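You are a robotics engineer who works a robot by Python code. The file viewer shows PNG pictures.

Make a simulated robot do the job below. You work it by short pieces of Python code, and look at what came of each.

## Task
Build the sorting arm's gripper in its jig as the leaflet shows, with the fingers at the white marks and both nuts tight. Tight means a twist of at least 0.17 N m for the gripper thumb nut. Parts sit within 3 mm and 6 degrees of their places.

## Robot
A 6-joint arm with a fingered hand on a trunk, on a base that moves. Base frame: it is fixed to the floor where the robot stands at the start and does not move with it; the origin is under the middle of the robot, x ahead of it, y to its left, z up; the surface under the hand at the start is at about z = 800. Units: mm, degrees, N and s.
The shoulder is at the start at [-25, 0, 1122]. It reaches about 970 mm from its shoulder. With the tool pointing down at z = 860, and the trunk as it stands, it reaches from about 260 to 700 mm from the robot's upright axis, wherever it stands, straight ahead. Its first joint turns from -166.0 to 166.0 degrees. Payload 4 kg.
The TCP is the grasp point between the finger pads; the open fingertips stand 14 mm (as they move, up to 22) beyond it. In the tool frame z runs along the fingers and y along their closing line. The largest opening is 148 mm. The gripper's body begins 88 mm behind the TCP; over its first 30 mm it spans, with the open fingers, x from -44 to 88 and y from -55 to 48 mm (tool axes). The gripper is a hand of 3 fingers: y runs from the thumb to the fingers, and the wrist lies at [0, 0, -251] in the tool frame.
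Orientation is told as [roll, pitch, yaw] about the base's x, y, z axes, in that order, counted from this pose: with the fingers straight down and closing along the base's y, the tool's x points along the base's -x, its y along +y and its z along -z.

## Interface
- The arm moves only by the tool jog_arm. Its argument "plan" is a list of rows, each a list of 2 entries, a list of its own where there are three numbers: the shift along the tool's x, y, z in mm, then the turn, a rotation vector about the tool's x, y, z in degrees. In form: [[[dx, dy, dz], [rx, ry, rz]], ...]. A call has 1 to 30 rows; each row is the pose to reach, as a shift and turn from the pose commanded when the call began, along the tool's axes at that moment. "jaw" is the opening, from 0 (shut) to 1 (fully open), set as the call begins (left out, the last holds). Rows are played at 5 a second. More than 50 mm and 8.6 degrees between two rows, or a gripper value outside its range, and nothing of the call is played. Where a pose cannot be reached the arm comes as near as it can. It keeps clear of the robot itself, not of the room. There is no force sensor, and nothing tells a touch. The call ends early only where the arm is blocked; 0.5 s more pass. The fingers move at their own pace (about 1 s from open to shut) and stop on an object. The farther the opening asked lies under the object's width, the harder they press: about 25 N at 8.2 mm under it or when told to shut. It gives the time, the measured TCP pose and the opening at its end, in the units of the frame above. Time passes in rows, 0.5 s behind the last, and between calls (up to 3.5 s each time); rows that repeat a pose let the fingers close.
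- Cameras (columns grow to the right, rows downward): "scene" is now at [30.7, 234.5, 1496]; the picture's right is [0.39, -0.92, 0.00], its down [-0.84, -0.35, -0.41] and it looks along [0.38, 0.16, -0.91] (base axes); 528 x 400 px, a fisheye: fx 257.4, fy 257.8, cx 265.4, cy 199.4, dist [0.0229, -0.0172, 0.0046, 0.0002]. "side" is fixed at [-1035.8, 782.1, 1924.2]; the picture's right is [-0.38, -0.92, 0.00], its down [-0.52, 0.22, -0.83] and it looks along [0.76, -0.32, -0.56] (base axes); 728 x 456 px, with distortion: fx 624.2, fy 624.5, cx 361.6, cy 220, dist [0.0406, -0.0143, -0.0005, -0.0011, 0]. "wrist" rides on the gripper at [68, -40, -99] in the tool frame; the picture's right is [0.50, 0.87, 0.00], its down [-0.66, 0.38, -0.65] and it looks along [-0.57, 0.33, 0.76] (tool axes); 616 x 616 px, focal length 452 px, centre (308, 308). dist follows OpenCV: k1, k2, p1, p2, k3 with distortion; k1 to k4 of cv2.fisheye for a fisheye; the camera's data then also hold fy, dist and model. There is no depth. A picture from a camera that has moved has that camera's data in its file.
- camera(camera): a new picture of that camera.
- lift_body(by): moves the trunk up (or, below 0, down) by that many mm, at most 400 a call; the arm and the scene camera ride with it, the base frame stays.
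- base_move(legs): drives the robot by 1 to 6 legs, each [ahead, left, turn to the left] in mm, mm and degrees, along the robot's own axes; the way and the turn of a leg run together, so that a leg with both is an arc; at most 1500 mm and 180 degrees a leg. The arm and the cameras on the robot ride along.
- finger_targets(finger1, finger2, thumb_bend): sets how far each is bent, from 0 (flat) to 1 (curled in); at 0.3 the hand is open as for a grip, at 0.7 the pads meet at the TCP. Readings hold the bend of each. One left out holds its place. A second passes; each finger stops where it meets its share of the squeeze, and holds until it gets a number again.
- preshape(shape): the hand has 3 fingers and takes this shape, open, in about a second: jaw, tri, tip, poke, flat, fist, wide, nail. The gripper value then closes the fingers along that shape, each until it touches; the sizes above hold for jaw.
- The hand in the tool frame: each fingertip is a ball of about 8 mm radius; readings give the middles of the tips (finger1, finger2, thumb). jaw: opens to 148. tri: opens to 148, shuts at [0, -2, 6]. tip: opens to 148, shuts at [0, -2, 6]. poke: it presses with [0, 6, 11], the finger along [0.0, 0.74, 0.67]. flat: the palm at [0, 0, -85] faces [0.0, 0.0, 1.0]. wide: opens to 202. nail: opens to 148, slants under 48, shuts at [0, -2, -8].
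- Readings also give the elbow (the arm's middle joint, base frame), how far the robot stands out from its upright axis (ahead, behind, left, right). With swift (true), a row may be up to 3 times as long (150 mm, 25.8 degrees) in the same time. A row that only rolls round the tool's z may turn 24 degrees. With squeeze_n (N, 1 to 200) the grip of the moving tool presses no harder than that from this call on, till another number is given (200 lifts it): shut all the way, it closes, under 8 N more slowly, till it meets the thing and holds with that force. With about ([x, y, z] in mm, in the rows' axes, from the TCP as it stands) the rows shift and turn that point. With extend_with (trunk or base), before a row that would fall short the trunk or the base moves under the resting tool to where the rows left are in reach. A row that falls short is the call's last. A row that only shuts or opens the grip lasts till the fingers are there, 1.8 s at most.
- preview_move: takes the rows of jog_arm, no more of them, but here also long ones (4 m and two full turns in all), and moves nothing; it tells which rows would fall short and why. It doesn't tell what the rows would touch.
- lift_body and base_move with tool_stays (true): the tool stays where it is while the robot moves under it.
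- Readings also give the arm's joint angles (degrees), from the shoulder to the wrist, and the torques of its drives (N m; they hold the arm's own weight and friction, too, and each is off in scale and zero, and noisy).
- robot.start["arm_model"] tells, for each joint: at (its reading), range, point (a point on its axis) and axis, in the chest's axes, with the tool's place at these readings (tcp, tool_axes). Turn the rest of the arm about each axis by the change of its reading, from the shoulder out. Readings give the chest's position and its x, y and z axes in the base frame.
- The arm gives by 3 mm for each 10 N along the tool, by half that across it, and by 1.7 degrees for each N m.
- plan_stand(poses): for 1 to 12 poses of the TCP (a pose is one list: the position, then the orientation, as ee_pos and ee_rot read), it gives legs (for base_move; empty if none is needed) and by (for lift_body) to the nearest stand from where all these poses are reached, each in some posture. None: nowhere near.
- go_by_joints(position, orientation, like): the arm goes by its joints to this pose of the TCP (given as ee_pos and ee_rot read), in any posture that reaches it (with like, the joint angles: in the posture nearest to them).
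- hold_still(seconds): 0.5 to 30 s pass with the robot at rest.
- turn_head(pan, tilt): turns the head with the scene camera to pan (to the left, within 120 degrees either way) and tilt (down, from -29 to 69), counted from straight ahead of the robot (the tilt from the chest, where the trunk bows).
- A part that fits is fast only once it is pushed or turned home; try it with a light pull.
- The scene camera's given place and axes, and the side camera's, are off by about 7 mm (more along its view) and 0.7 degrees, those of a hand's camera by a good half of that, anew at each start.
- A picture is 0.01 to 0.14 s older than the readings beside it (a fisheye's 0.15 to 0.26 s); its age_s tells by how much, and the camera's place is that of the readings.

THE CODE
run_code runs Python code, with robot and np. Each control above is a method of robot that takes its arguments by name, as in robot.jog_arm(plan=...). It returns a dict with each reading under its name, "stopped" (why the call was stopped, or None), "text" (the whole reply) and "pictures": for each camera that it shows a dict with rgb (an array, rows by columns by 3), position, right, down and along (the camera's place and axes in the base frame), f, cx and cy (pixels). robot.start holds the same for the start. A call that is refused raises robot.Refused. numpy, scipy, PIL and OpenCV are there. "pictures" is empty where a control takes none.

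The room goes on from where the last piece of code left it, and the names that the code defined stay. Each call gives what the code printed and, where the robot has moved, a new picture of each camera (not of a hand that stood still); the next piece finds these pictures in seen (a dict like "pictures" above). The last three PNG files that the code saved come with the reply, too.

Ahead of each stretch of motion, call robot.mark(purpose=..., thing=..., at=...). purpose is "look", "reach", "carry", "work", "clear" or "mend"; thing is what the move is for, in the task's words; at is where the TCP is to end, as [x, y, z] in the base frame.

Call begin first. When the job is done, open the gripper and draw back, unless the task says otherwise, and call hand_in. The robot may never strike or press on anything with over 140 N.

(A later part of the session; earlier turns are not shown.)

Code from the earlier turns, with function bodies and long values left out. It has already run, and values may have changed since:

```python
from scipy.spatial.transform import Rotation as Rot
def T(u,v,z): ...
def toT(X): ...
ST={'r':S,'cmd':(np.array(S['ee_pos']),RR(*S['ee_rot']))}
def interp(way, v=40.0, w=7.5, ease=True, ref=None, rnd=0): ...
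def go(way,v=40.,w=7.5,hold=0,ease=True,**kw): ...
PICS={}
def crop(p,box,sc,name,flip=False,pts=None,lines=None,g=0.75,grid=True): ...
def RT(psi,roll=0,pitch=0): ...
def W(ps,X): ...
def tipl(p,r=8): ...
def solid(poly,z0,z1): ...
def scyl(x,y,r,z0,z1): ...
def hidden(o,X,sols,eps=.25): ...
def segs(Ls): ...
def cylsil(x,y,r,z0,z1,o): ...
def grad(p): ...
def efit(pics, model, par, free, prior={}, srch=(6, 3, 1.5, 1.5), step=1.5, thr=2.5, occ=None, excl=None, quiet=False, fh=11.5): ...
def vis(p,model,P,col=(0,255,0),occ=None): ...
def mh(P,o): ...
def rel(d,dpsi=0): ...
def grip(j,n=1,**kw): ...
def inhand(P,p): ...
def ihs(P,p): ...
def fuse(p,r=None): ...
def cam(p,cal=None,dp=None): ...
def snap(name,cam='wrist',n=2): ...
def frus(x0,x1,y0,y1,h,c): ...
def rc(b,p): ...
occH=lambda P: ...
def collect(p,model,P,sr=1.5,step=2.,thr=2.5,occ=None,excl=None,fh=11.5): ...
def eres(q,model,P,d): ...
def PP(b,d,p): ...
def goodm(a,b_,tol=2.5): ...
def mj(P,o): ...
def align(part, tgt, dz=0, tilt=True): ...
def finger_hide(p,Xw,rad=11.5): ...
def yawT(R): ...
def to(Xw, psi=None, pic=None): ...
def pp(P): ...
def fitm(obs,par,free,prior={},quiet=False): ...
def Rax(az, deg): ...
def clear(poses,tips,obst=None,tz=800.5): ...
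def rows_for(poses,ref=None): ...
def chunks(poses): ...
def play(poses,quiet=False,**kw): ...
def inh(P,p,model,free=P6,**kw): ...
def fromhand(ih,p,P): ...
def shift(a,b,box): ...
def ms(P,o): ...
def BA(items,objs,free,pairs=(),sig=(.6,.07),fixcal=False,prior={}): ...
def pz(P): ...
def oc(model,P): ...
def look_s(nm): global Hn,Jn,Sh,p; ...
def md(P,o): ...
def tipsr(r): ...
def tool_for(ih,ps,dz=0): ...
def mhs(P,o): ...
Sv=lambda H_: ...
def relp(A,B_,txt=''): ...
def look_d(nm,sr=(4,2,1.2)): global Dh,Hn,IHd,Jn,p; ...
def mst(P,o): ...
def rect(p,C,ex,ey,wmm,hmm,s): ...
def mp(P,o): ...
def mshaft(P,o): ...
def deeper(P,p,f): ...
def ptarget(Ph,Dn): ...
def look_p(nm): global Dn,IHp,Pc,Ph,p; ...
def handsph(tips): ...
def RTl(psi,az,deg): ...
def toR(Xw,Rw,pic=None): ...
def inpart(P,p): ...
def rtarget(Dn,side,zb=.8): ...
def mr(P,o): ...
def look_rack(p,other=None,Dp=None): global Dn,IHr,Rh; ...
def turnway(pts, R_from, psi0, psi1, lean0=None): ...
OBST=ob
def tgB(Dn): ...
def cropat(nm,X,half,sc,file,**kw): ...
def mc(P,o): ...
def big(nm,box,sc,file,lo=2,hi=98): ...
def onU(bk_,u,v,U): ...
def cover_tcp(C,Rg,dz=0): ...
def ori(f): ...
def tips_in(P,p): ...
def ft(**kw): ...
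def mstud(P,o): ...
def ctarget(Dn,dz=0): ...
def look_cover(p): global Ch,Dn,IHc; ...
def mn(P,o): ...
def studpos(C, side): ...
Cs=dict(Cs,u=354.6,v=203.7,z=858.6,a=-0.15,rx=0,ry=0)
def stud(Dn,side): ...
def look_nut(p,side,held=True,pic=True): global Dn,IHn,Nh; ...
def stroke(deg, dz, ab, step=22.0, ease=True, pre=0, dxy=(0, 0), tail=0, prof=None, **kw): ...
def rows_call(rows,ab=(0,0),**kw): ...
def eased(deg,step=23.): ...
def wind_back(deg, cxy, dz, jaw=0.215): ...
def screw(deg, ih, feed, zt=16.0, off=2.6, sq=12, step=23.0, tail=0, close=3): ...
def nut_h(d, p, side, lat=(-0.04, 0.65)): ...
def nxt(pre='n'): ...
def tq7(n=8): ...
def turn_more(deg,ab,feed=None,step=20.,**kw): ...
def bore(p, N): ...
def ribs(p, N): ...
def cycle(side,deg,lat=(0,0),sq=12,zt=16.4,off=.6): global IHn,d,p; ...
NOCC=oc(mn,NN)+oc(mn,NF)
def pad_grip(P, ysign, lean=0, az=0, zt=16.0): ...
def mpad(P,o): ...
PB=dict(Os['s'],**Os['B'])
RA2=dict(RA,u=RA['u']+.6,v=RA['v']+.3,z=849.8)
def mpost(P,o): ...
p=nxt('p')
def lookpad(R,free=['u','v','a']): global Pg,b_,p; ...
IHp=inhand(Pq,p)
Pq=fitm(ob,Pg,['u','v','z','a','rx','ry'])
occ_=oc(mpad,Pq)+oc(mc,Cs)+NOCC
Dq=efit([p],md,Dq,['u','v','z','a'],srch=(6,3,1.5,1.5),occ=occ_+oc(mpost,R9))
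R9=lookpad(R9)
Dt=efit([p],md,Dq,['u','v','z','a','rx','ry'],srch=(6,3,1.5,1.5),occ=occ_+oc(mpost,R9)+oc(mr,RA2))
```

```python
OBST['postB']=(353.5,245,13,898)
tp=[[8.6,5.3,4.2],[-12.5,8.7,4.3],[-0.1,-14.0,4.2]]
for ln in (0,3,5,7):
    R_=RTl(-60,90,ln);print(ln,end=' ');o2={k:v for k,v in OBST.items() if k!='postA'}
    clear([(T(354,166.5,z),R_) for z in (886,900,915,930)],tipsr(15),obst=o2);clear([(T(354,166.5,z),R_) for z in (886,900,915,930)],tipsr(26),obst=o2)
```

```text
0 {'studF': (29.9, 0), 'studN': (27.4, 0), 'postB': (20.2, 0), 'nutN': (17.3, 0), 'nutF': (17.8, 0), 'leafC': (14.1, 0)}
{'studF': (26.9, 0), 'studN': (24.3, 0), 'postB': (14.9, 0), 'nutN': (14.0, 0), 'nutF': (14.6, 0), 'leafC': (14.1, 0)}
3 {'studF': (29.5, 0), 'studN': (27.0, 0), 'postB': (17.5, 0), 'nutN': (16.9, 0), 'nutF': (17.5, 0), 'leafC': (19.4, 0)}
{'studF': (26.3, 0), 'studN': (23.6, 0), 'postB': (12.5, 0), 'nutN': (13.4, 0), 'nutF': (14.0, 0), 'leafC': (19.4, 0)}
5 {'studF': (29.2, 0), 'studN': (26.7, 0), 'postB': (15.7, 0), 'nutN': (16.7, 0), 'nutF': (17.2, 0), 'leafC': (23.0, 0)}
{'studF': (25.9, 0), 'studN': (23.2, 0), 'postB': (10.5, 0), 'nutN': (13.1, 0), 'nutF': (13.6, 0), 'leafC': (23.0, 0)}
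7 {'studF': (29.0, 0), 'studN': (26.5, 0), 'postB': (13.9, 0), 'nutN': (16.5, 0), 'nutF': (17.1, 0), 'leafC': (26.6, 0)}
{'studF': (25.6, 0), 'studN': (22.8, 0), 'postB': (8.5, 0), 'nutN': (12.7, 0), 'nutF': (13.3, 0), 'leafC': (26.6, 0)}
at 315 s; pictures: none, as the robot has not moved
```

```python
go([rel((0,.6,-8))],v=2.7,ease=False)
robot.mark(purpose='clear',thing='gripper pad',at=[float(x) for x in T(354,247.5,920)])
a1=rel((0,.2,3.5))
play([a1,a1],jaw=.24)
go([rel((0,0,30))],v=12)
p=nxt('p')
Pq=dict(Pq,u=353.6,v=246.4,z=871.5,a=-89.4,rx=0,ry=0)
occ_=oc(mpad,Pq)+oc(mc,Cs)+NOCC
Dq=efit([p],md,Dq,['u','v','z','a'],srch=(6,3,1.5,1.5),occ=occ_+oc(mpost,R9)+oc(mr,RA2))
R9=efit([p],mpost,dict(R9,u=353.6,v=246.4,z=Dq['z']+7.95),['u','v','a'],srch=(4,2,1.5,1),occ=occ_,step=.7)
Pq=efit([p],mpad,dict(Pq,u=R9['u'],v=R9['v'],a=R9['a']),['u','v','z','a'],srch=(4,2,1.5,1),step=.7)
relp(Dq,R9,'B in deck');relp(R9,Pq,'pad in rack')
b_=cropat(list(PICS)[-1],T(354,235,870),120,4.3,'b.png',lines=vis(p,mpad,Pq)+vis(p,mpost,R9,(255,0,255),occ=occ_)+vis(p,md,Dq,(0,255,255),occ=occ_+oc(mpost,R9)))
```

```text
t 316.1 pos [219.6, 372.3, 888.9] T [353.8 248.3 888.9] rot [-1.0, -0.3, -33.3] gap 20.5 stopped None
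  q [11.8, 20.6, 0.0, 125.9, 1.4, 26.3, -45.9] tau [0.21, -11.63, 0.31, -0.99, -0.03, -0.04, 0.05] base [-141.4, 303.6, 23.8] chest [-192.5, 281.4, 1124.6]
  tips [[8.2, 4.9, 3.3], [-12.5, 8.7, 4.3], [-0.1, -14.0, 4.2]] bend [0.7, 0.67, 0.65]
t 317.0 pos [218.6, 371.3, 888.0] T [352.5 247.8 888. ] rot [-1.0, -0.3, -33.3] gap 37.2 stopped None
  q [11.8, 20.6, 0.0, 125.9, 1.5, 26.4, -46.0] tau [0.07, -14.34, 0.46, -2.15, 0.15, 0.26, -0.03] base [-141.4, 303.6, 23.8] chest [-193.3, 281.5, 1125.3]
  tips [[19.3, 11.6, 4.6], [-20.6, 12.7, 5.3], [-0.6, -25.9, 5.1]] bend [0.63, 0.61, 0.59]
t 318.2 pos [220.3, 370.9, 918.5] T [353.8 246.8 918.5] rot [-1.0, -0.2, -33.3] gap 36.3 stopped None
  q [12.0, 16.5, 0.0, 125.4, 1.4, 31.0, -46.0] tau [0.18, -14.37, 0.43, -2.28, 0.06, 0.27, -0.01] base [-141.4, 303.6, 23.8] chest [-193.3, 281.5, 1125.3]
  tips [[22.0, 12.5, 5.4], [-22.4, 12.2, 5.8], [0.2, -26.3, 5.5]] bend [0.6, 0.6, 0.6]
u=354.85(0.06), v=203.62(0.07), z=841.52(0.28), a=-89.03(0.04) | n 217 med 0.23
u=354.07(0.04), v=245.32(0.03), a=-88.98(0.15) | n 145 med 0.13
u=354.11(0.13), v=245.06(0.07), z=871.73(0.22), a=-89.86(0.15) | n 228 med 0.19
B in deck [-41.7, -0.08, 7.95] [0.05, 0.08, 0.05]
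pad in rack [0.23, 0.06, 22.26] [-0.05, -0.08, -0.88]
at 318 s; pictures: scene, wrist, side, b.png
```

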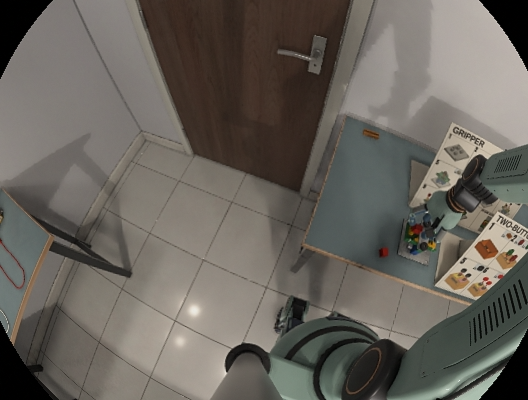

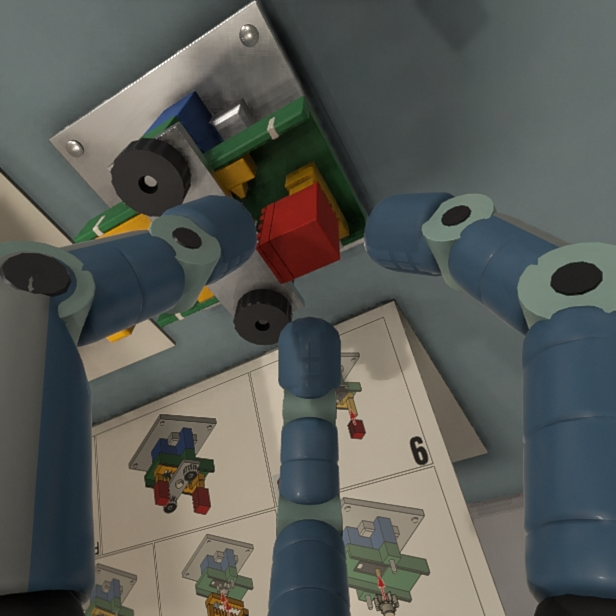

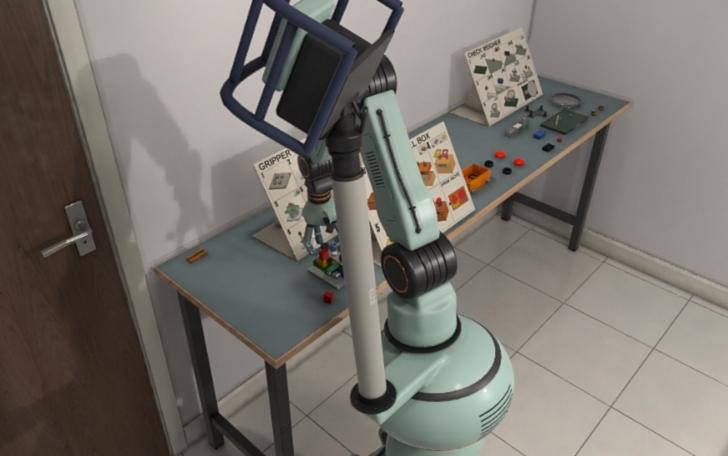

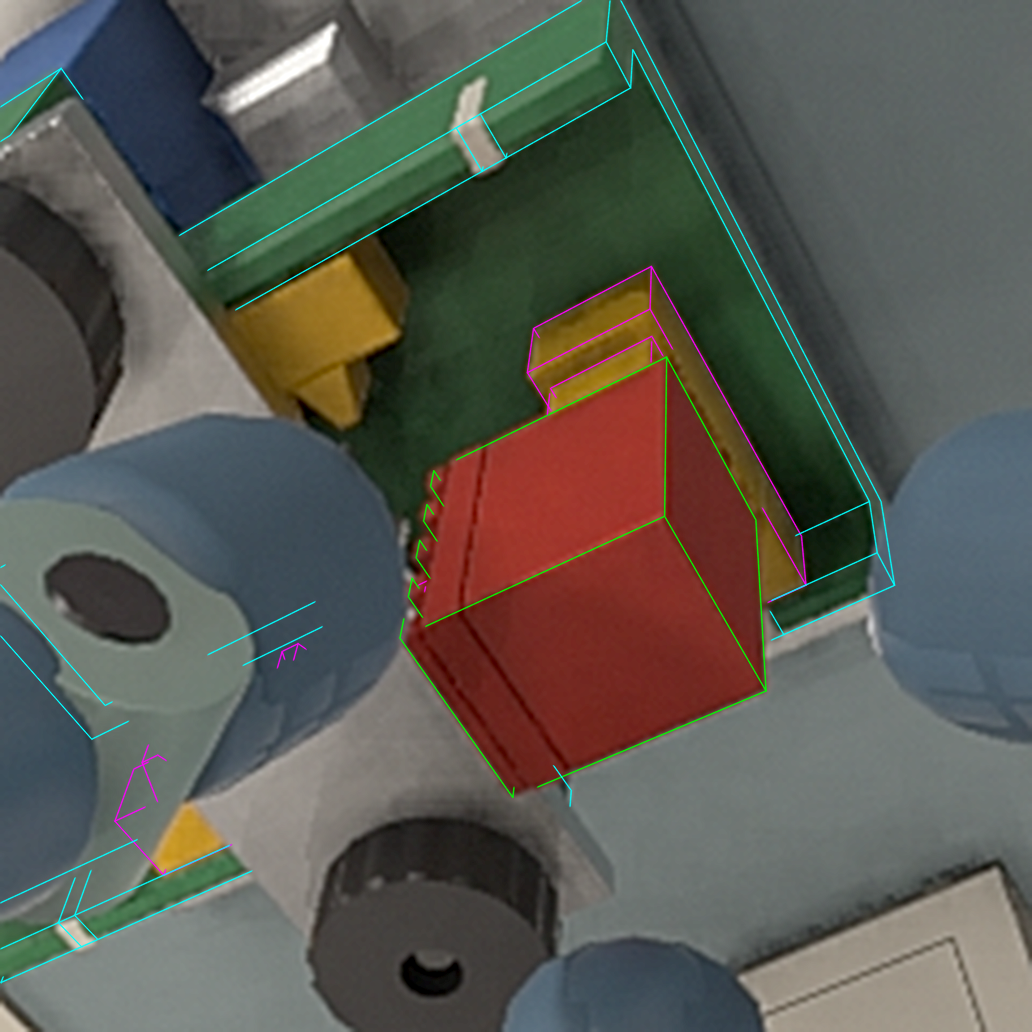

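```python
PAd=dict(Pq);RBd=dict(R9)
def padgrip(P,c=4.5,zt=13.5,ln=3):
    R_=RTl(P['a']-150,P['a'],ln);return W(pp(P),np.array([[c,0,zt]]))[0]-R_@[0,0,5.0],R_
eg,Rg=padgrip(PB);print(toT(eg))
pc,Rc=ST['cmd'];psi0=yawT(Rc);psi1=PB['a']-150
L0=Rot.from_matrix(Rc@RT(psi0).T).as_rotvec();L1=Rot.from_matrix(Rg@RT(psi1).T).as_rotvec()
way=[(T(335,268,922),ori(.2)),(T(298,296,900),ori(.65)),(eg+[0,0,48],ori(.93)),(eg+[0,0,28],ori(1))]
ps=interp(way,30,7.5);print(len(ps));clear(ps,tipsr(28))
clear([(eg,Rg)],tipsr(28))
robot.mark(purpose='reach',thing='gripper pad',at=[float(x) for x in eg])
play(ps,jaw=.28)
p=nxt('p')
Pq=efit([p],mpad,PB,['u','v','a'],srch=(10,6,3,1.5,1),step=.7)
b_=cropat(list(PICS)[-1],T(280,300,815),100,5,'b.png',lines=vis(p,mpad,Pq))
```

```text
[282.4 301.4 819. ]
11
{'table': (29.0, 10), 'studF': (45.6, 0), 'studN': (44.1, 0), 'padB': (10.5, 10), 'postB': (1.4, 3), 'nutN': (34.0, 0), 'nutF': (34.7, 0)}
{'table': (1.0, 0), 'studN': (46.4, 0), 'padB': (3.2, 0), 'postB': (30.8, 0), 'nutN': (36.1, 0)}
t 320.8 pos [132.3, 389.3, 847.0] T [281.3 299.9 847. ] rot [-1.7, -2.5, -104.0] gap 41.6 stopped None
  q [4.7, 21.8, 0.0, 138.8, -1.8, 14.3, 34.9] tau [-0.51, -13.85, 0.45, -0.52, 0.17, 0.2, -0.01] base [-141.4, 303.6, 23.8] chest [-193.2, 281.6, 1125.4]
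  tips [[22.9, 12.8, 6.2], [-24.9, 13.9, 5.3], [-0.3, -28.1, 5.6]] bend [0.59, 0.59, 0.59]
u=278.14(0.02), v=299.44(0.03), a=22.13(0.19) | n 358 med 0.18
at 321 s; pictures: scene, wrist, side, b.png
```

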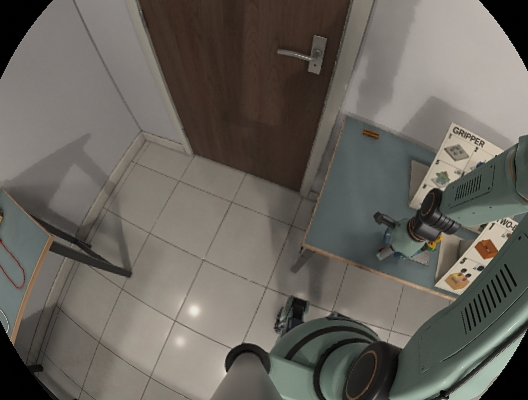

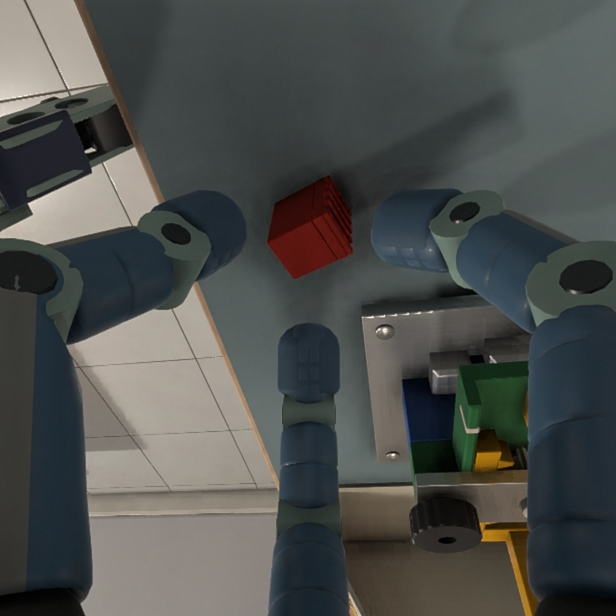

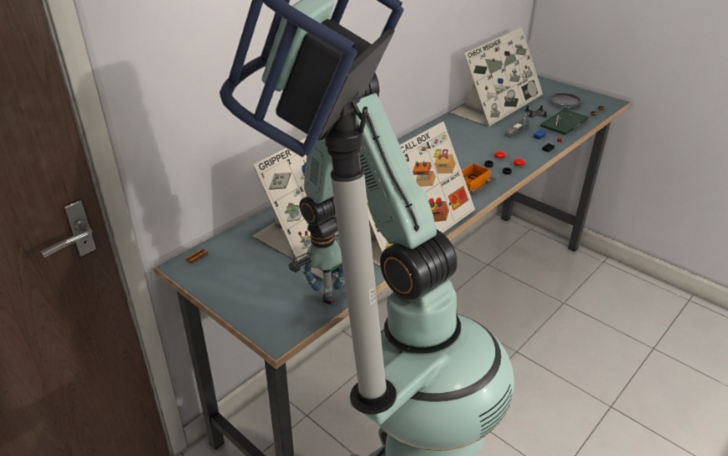

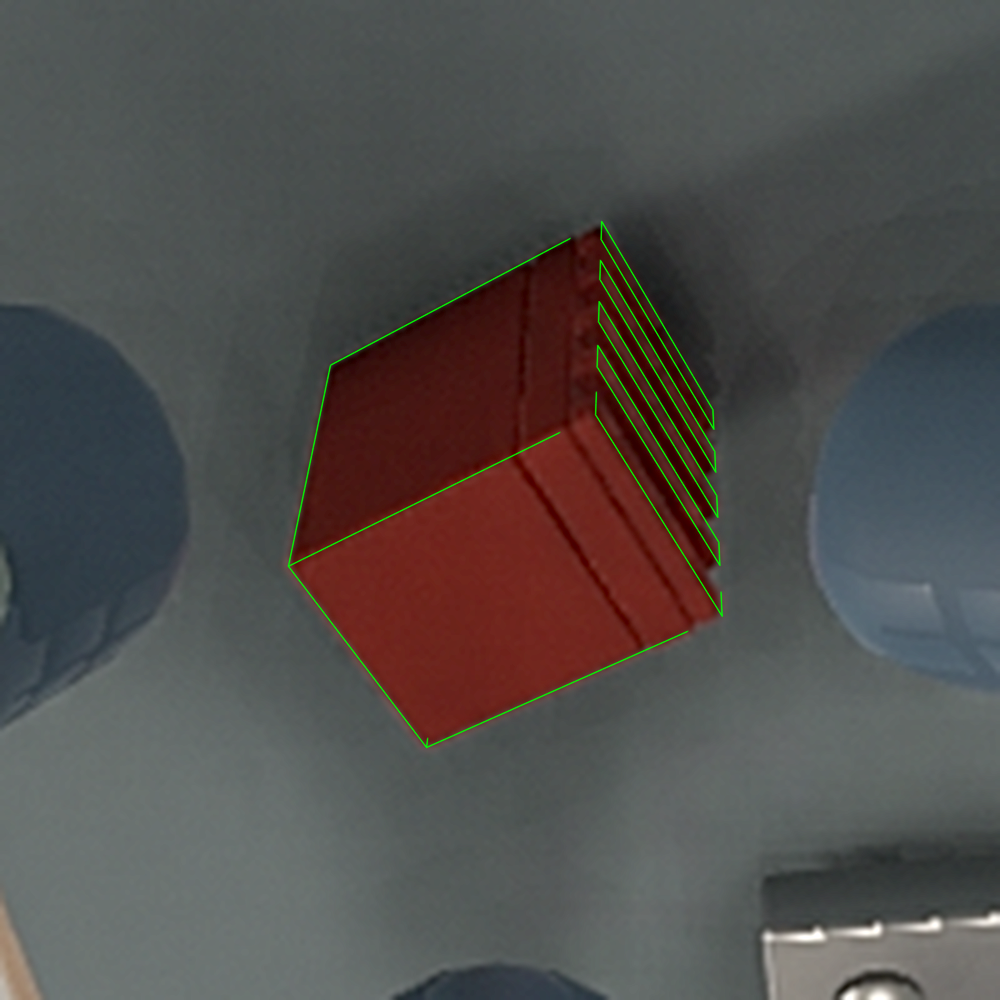

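```python
PB=dict(Pq)
eg,Rg=padgrip(PB,4.7,14.5)
pg,Rc_=toR(eg,Rg)
go([(pg+[0,0,14],Rc_),(pg,Rc_)],v=10,jaw=.22)
p=nxt('p')
Pq=efit([p],mpad,PB,['u','v','a'],srch=(4,2,1.5,1),step=.7)
print(tips_in(Pq,p),inpart(Pq,p),ihs(Pq,p))
b_=cropat(list(PICS)[-1],T(280,300,815),120,4,'b.png',lines=vis(p,mpad,Pq)+tipl(p))
```

```text
t 322.1 pos [134.6, 391.4, 819.8] T [284.3 300.8 819.8] rot [-1.5, -2.6, -103.1] gap 31.9 stopped None
  q [4.2, 26.9, 0.0, 137.9, -4.7, 10.1, 37.4] tau [-0.39, -14.71, 0.33, -0.08, 0.15, 0.17, -0.03] base [-141.4, 303.6, 23.8] chest [-193.3, 281.5, 1125.3]
  tips [[21.1, 12.4, 6.6], [-23.3, 12.8, 7.3], [0.1, -24.4, 5.3]] bend [0.61, 0.6, 0.62]
u=277.76(0.02), v=300.28(0.03), a=22.49(0.20) | n 339 med 0.27
[[ 30.1  -0.6  11.7]
 [ -8.1 -23.1  13. ]
 [ -6.3  20.8  14.9]] [ 5.8 -0.4 14.1] (array([-4.2, -2.8, 19.8]), array([150. ,   2.6,   1.5]))
at 322 s; pictures: scene, wrist, side, b.png
```

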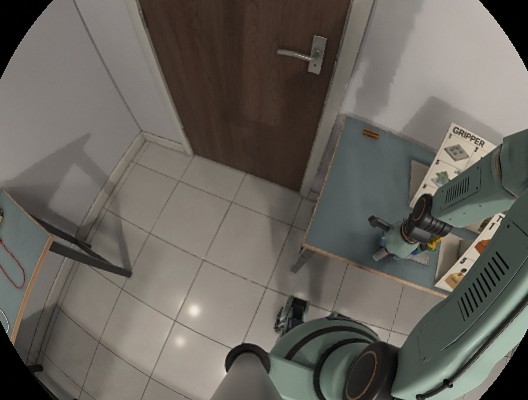

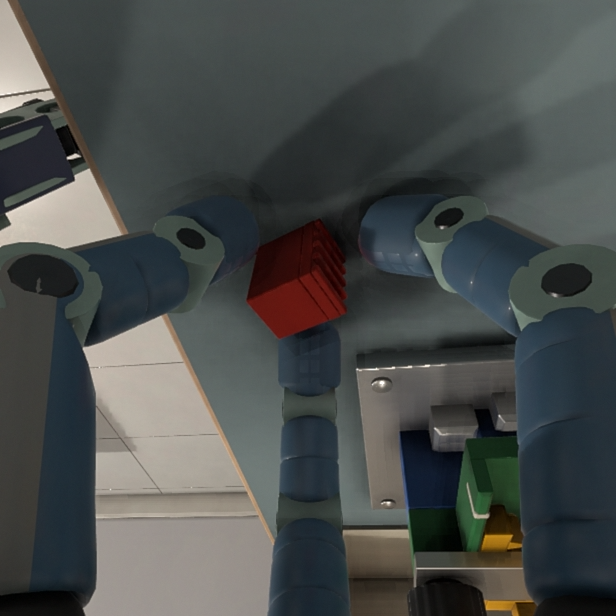

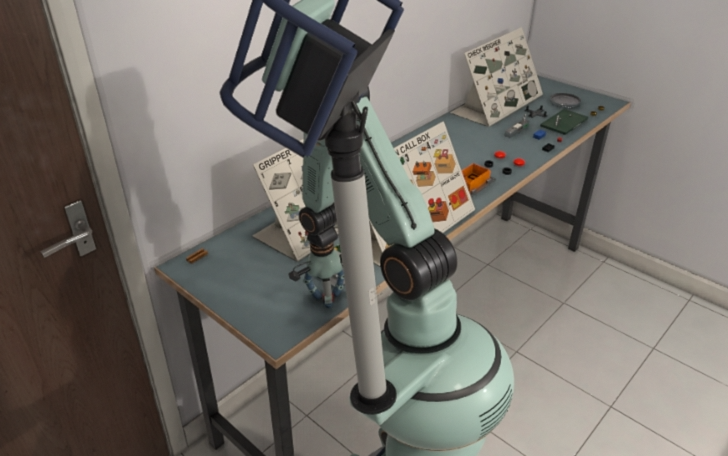

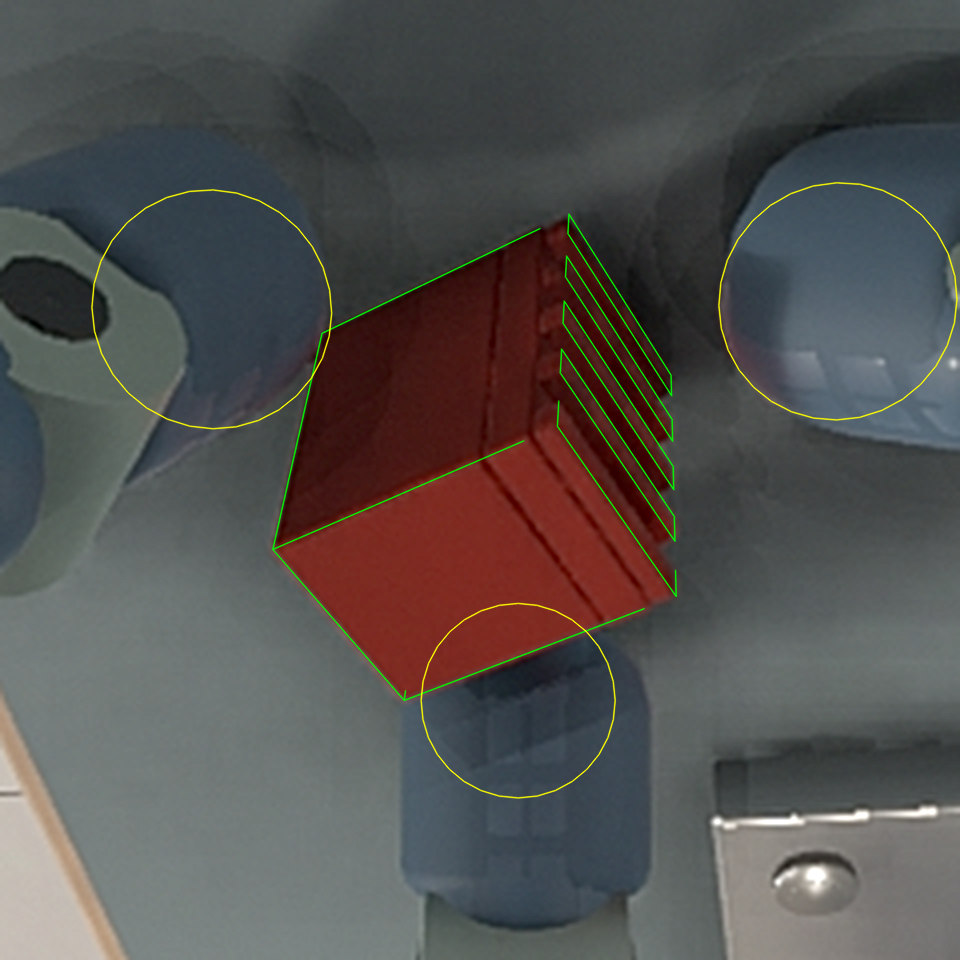

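```python
c_=ST['cmd']
play([c_],jaw=.04,squeeze_n=14)
p=nxt('p')
Pq2=efit([p],mpad,Pq,['u','v','a','z','rx','ry'],srch=(8,4,2,1.5,1),step=.7)
print(tips_in(Pq2,p),inpart(Pq2,p),ihs(Pq2,p))
b_=crop(cam(p),(225,200,385,360),6.5,'a.png')
crop(cam(p),(225,200,385,360),6.5,'b.png',lines=vis(p,mpad,Pq2))
```

```text
t 323.0 pos [134.7, 391.4, 820.0] T [284.4 300.8 820. ] rot [-1.4, -2.6, -103.2] gap 20.0 stopped None
  q [4.2, 26.8, 0.0, 137.9, -4.7, 10.0, 37.4] tau [-0.44, -14.29, 0.16, -0.35, 0.12, 0.21, 0.0] base [-141.4, 303.6, 23.8] chest [-193.3, 281.5, 1125.3]
  tips [[12.2, 7.1, 3.6], [-13.0, 8.6, 4.7], [0.0, -15.0, 4.6]] bend [0.68, 0.66, 0.65]
u=279.68(0.12), v=299.74(0.17), a=25.66(0.29), z=802.34(0.20), rx=-1.79(0.18), ry=-2.44(0.22) | n 128 med 0.20
[[ 19.3  -0.9  12.8]
 [ -2.5 -13.6  13.4]
 [ -1.5  13.4  14.3]] [ 5.1  0.  12.3] (array([-3.7, -1.4, 18.2]), array([153.1,   3.9,   4.1]))
at 323 s; pictures: scene, wrist, side, a.png, b.png
```

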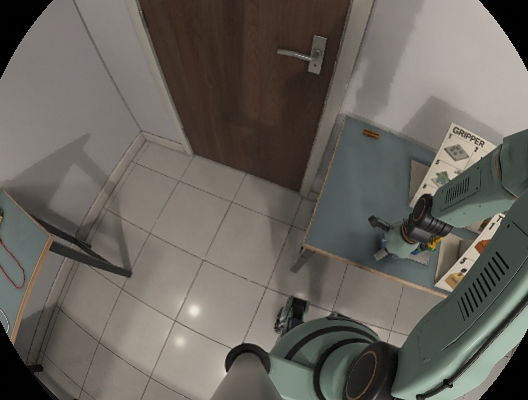

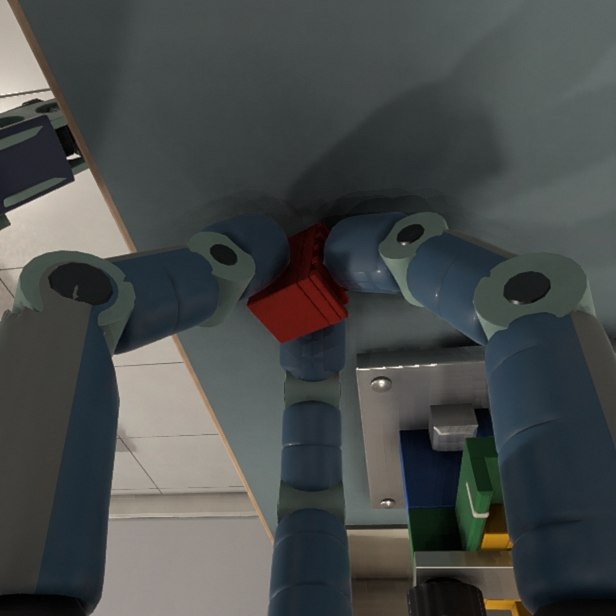

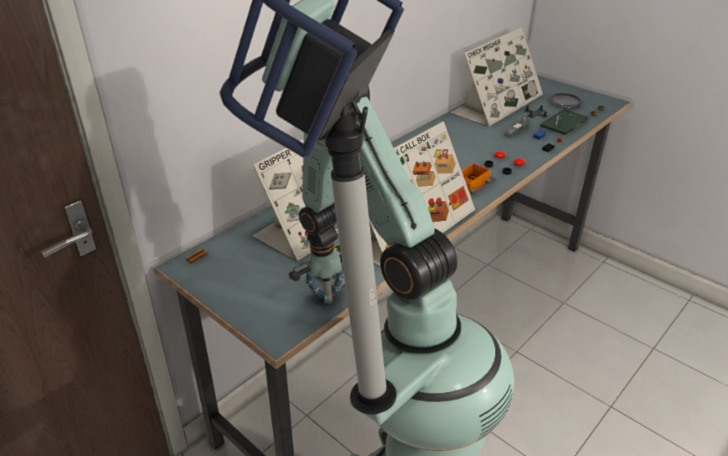

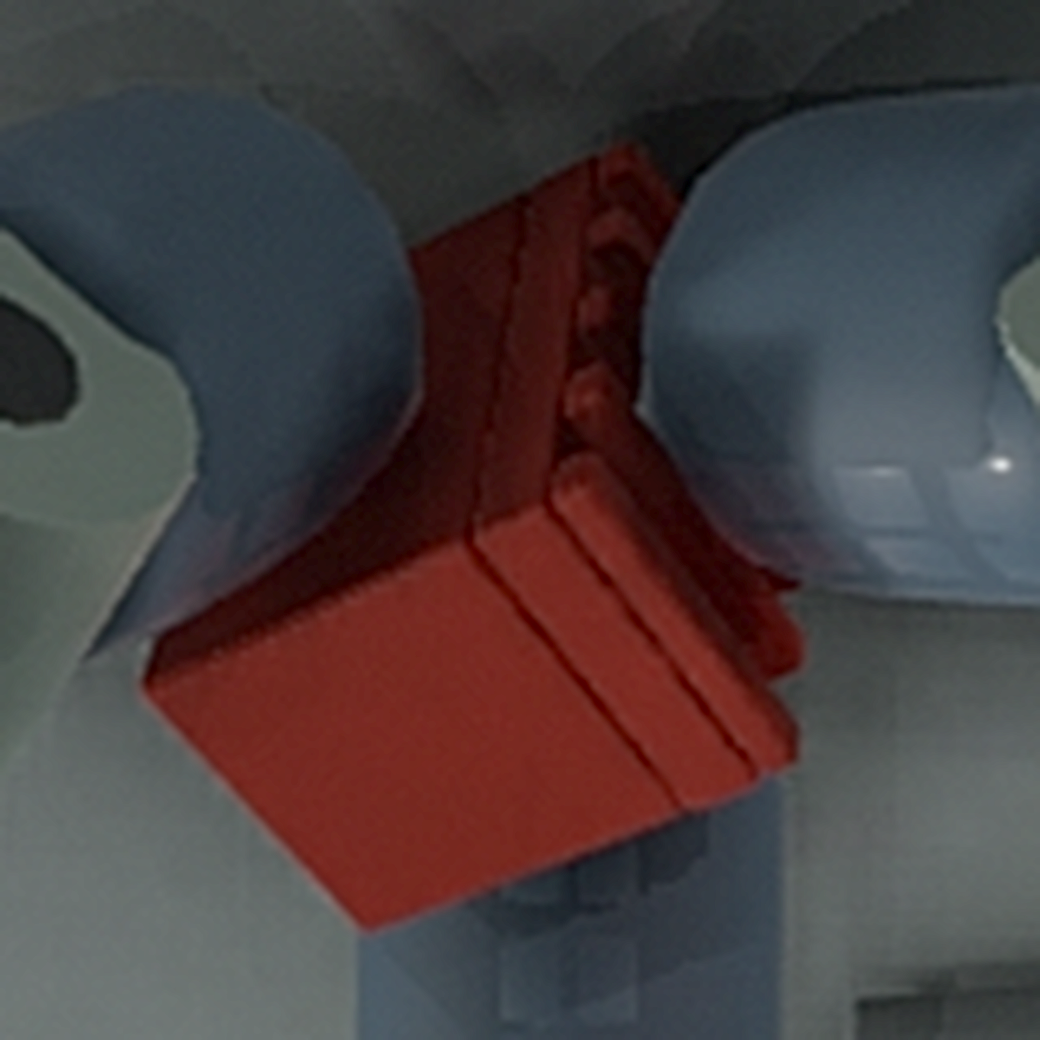

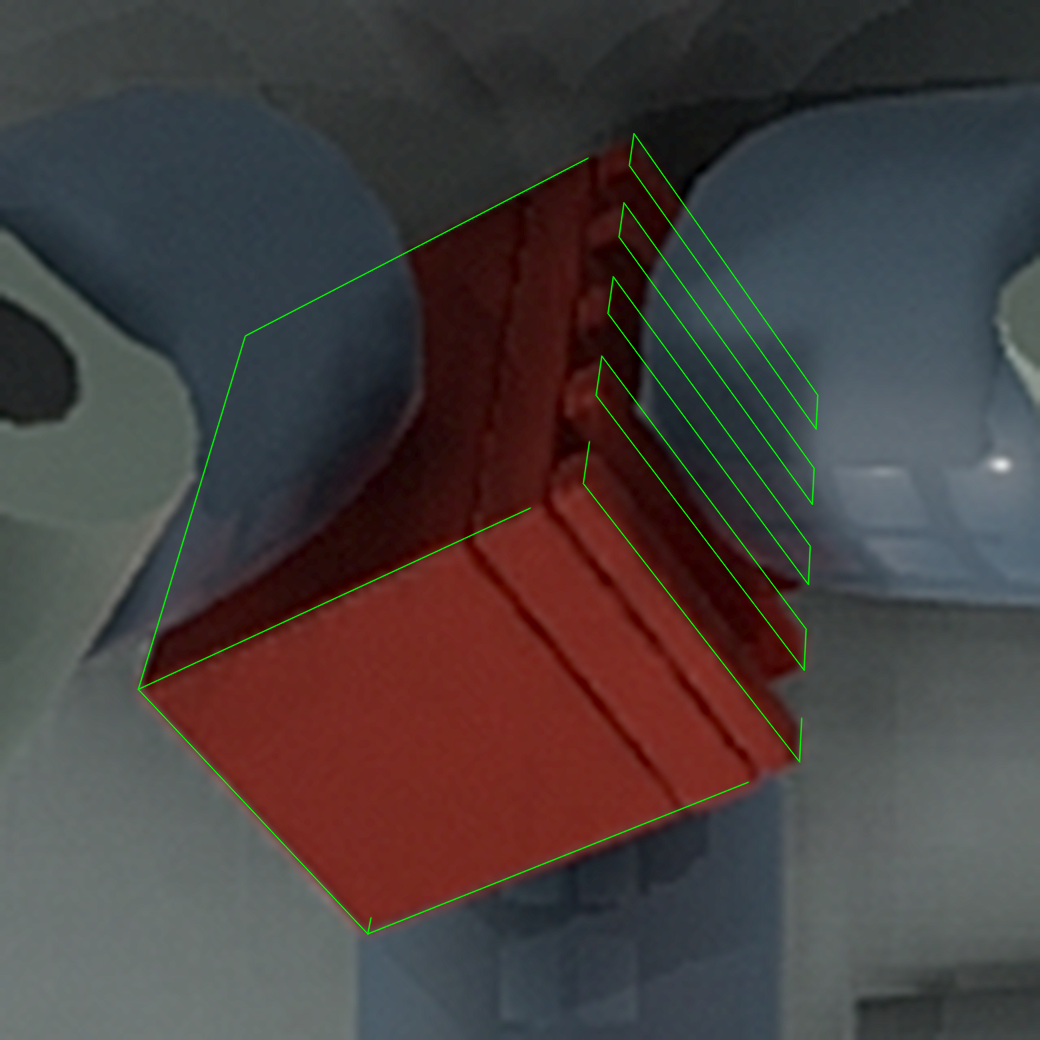

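```python
ob=PP(b_,{'(-b,w,h)':(141,688),'(-b,-w,h)':(368,935),'(b,w,h)':(472,540),'(b,-w,h)':(686,810),'(b,w,0)':(526,198),'(x1,w,h)':(550,503),'(x1,-w,h)':(760,777),'(x1,w,0)':(597,157)},p)
Ph=fitm(ob,Pq2,['u','v','z','a','rx','ry','x1']);print(ihs(Ph,p));IHp=inhand(Ph,p)
TA=dict(Ph,u=354.3,v=162,z=894.8,a=90.3,rx=0,ry=0)
e1,R1=tool_for(IHp,pp(TA),12);print(toT(e1),yawT(R1),toT(-R1[:,2]*100))
OBST.pop('padB',None)
pc,Rc=ST['cmd'];psi0=yawT(Rc);psi1=yawT(R1)
L0=Rot.from_matrix(Rc@RT(psi0).T).as_rotvec();L1=Rot.from_matrix(R1@RT(psi1).T).as_rotvec()
way=[(pc+[0,0,25],ori(0),16),(T(284,290,890),ori(.2)),(T(305,245,928),ori(.55)),(T(338,190,934),ori(.88)),(e1,ori(1))]
ps=interp(way,32,7.5);print(len(ps))
HELD=np.array([[-2,-1,12,14.]]);clear(ps[2:],p['tips']);HELD=None
print(robot.preview_move(plan=rows_for(ps))['text'])
```

```text
u=279.16(0.09), v=298.79(0.21), z=801.58(0.24), a=24.98(0.20), rx=-1.72(0.20), ry=-1.51(0.18), x1=12.05(0.07) rms 0.27 worst [(4, 0.6), (0, 0.5), (7, 0.5)]
(array([-4.8, -1.2, 19. ]), array([152.4,   3.1,   3.6]))
[353.7 168.2 925.4] -62.34217605318334 [ 3.1  7.7 99.7]
12
{'table': (38.3, 0), 'studF': (52.4, 9), 'studN': (34.9, 6), 'postA': (3.6, 9), 'postB': (23.5, 5), 'nutN': (29.0, 6), 'nutF': (41.1, 9), 'leafC': (24.1, 9)}
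every row is in reach
fingertips at the last pose, as now bent (base frame): [[247.0, 312.0, 920.0], [268.0, 298.0, 920.0], [243.0, 287.0, 921.0]]
at 323 s; pictures: scene, wrist, side
```

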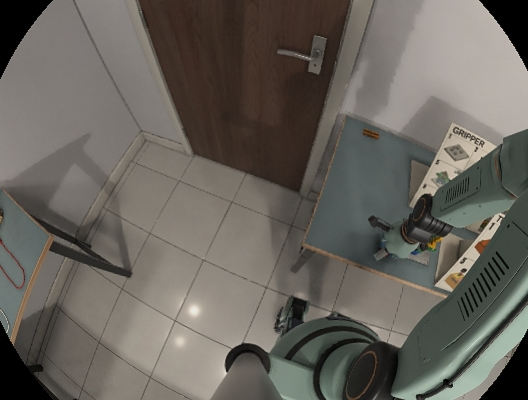

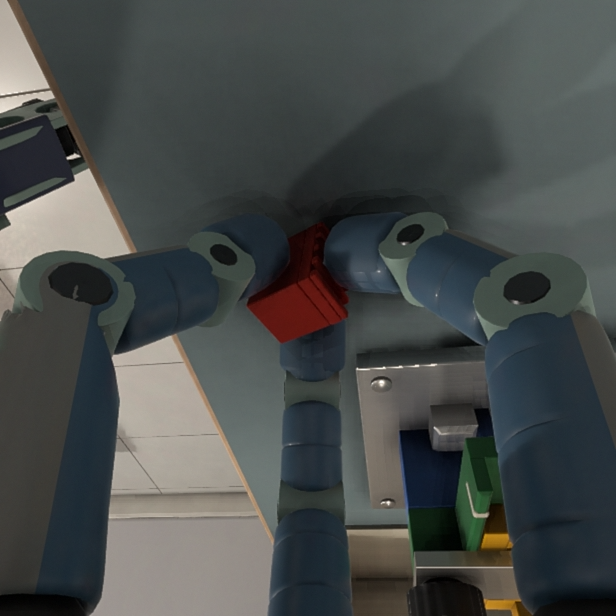

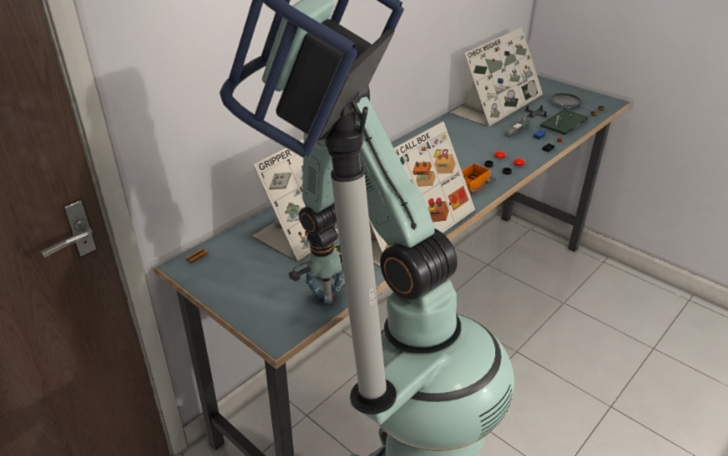

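```python
robot.mark(purpose='carry',thing='gripper pad',at=[float(x) for x in tool_for(IHp,pp(TA),-22)[0]])
play(ps)
p=nxt('p');Pg=fromhand(IHp,p,Ph);print({k:round(float(Pg[k]),2) for k in 'u v z a rx ry'.split()})
RA3=dict(R9,u=354.9,v=162,a=90.3,z=849.6,rx=0,ry=0)
occ_=oc(mpad,Pg)+oc(mc,Cs)+NOCC
b_=crop(cam(p),(225,200,385,360),6.5,'a.png')
crop(cam(p),(230,90,440,350),4,'b.png',lines=vis(p,mpad,Pg)+vis(p,mpost,RA3,(255,0,255),occ=occ_)+vis(p,md,Dq,(0,255,255),occ=occ_+oc(mpost,RA3)))
```

```text
t 325.9 pos [252.6, 301.1, 924.2] T [354.4 169.9 924.2] rot [-3.5, -2.8, -37.9] gap 20.6 stopped None
  q [20.5, 18.5, 0.0, 120.7, -3.3, 33.8, -46.0] tau [0.36, -15.34, 0.44, -2.36, -0.02, 0.19, 0.09] base [-141.5, 303.6, 23.8] chest [-193.4, 281.6, 1125.3]
  tips [[12.2, 7.1, 3.6], [-14.6, 7.5, 5.1], [-0.1, -15.3, 4.4]] bend [0.68, 0.66, 0.65]
{'u': 354.93, 'v': 163.46, 'z': 905.77, 'a': 90.23, 'rx': 0.1, 'ry': -0.28}
at 326 s; pictures: scene, wrist, side, a.png, b.png
```

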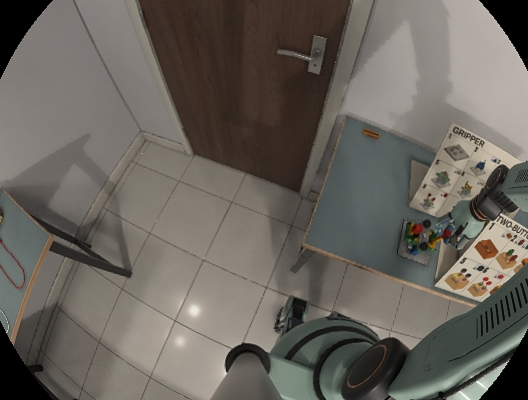

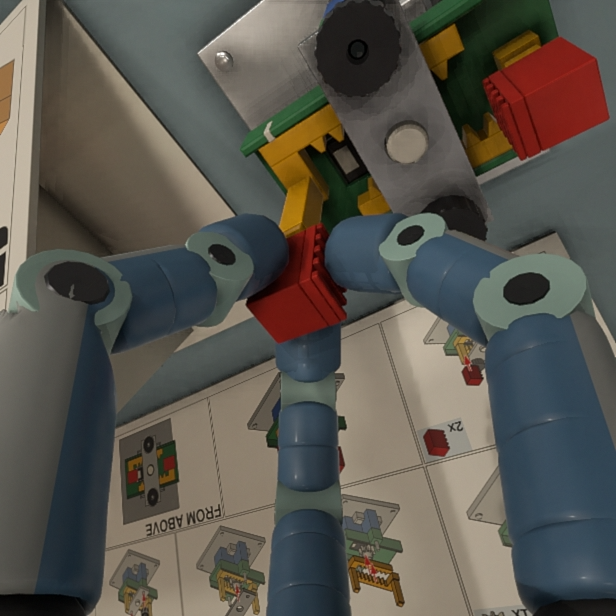

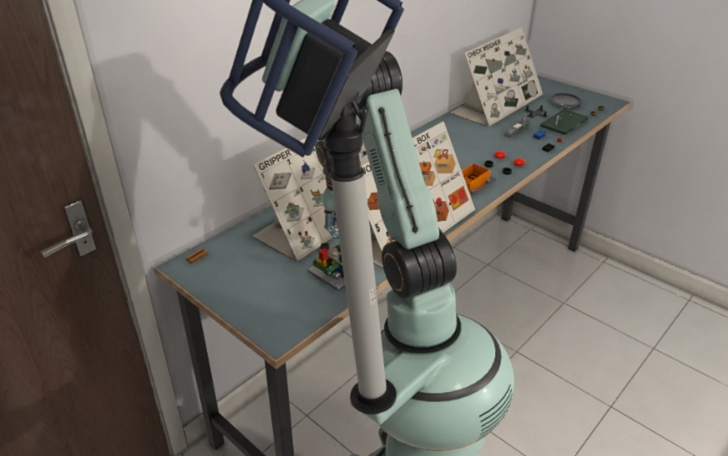

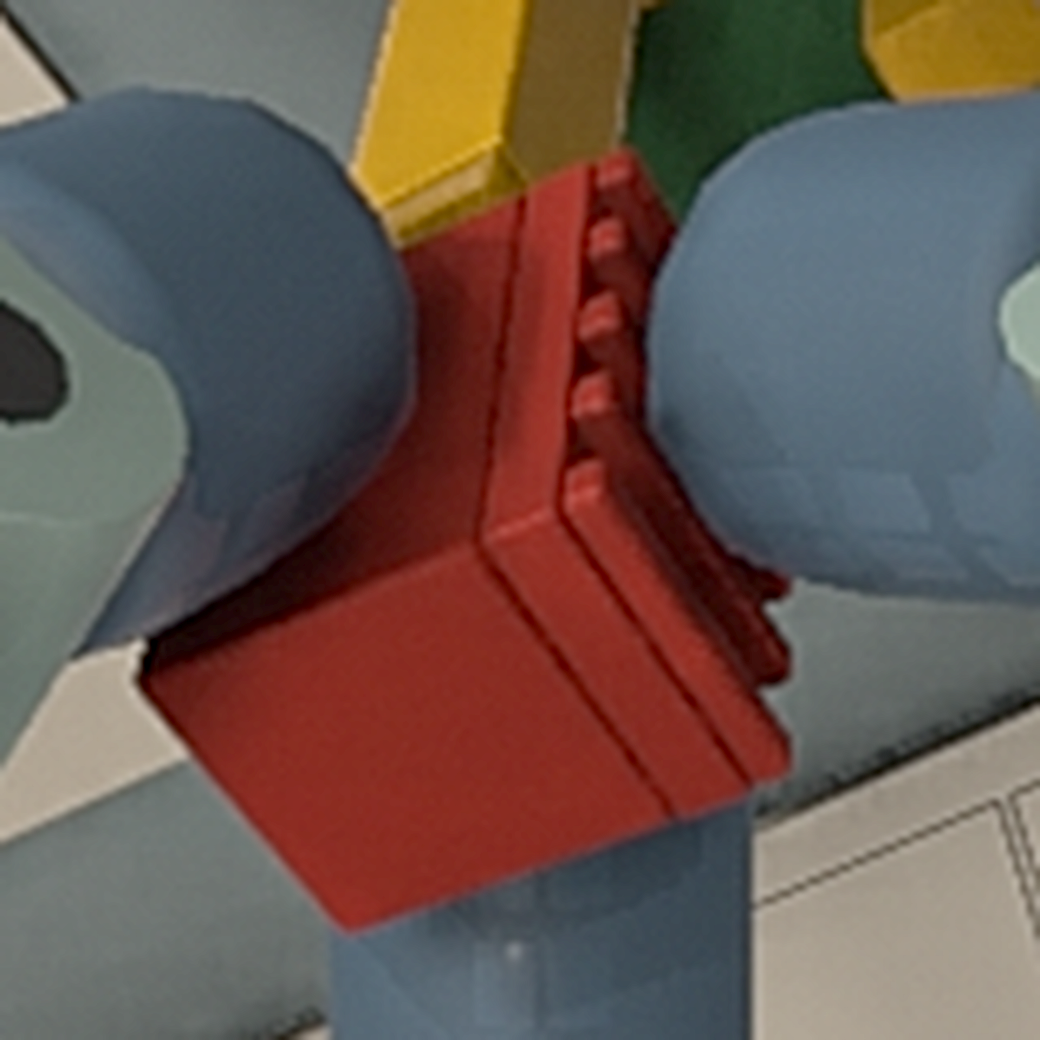

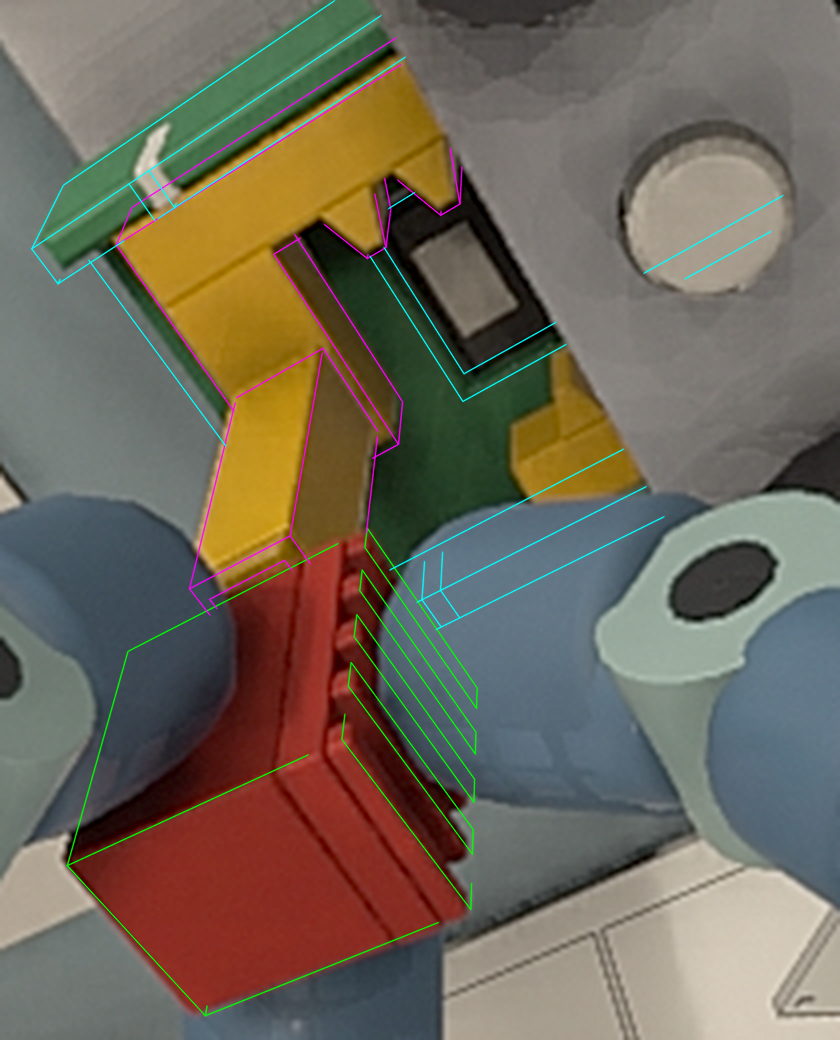

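```python
ob=PP(b_,{'(-b,w,h)':(137,683),'(-b,-w,h)':(349,937),'(b,w,h)':(479,543),'(b,-w,h)':(677,820),'(b,w,0)':(523,197),'(x1,w,h)':(558,509),'(x1,-w,h)':(752,789),'(x1,w,0)':(592,163)},p)
Ph=fitm(ob,Pg,['u','v','z','a','rx','ry']);print(ihs(Ph,p));IHp=inhand(Ph,p)
occ_=oc(mpad,Ph)+oc(mc,Cs)+NOCC+oc(mpad,PAd)
Dq=efit([p],md,Dq,['u','v','z','a'],srch=(6,3,1.5,1.5),occ=occ_+oc(mpost,RA3)+oc(mpost,RBd))
RA4=efit([p],mpost,dict(RA3,z=Dq['z']+7.95),['u','v','a'],srch=(4,2,1.5,1),occ=occ_+oc(md,Dq),step=.7)
RA5=efit([p],mpost,RA4,['u','v','a','rx','ry'],srch=(4,2,1.5,1),occ=occ_+oc(md,Dq),step=.7)
relp(Dq,RA4,'A in deck');relp(Dq,RA5,'A in deck')
print(toT(W(pp(RA5),np.array([[0,0,RA5['hp']]]))[0]))
crop(cam(p),(240,110,370,260),7,'b.png',lines=vis(p,mpad,Ph)+vis(p,mpost,RA5,(255,0,255),occ=occ_)+vis(p,md,Dq,(0,255,255),occ=occ_+oc(mpost,RA5)))
```

```text
u=354.35(0.18), v=162.99(0.15), z=906.21(0.28), a=87.54(0.25), rx=0.64(0.23), ry=0.65(0.22) rms 0.33 worst [(0, 0.8), (3, 0.7), (6, 0.5)]
(array([-4.9, -2. , 18.6]), array([149.8,   2.5,   2.7]))
u=354.62(0.05), v=204.52(0.04), z=840.29(0.12), a=-89.02(0.06) | n 159 med 0.36
u=354.60(0.03), v=161.78(0.02), a=90.57(0.04) | n 405 med 0.22
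u=354.46(0.05), v=161.86(0.04), a=90.61(0.05), rx=0.40(0.13), ry=-0.30(0.12) | n 408 med 0.20
A in deck [42.74, -0.75, 7.95] [0.0, 0.0, 179.58]
A in deck [42.65, -0.89, 7.95] [0.47, 0.62, 179.62]
[354.8 161.6 893.2]
at 326 s; pictures: b.png
```

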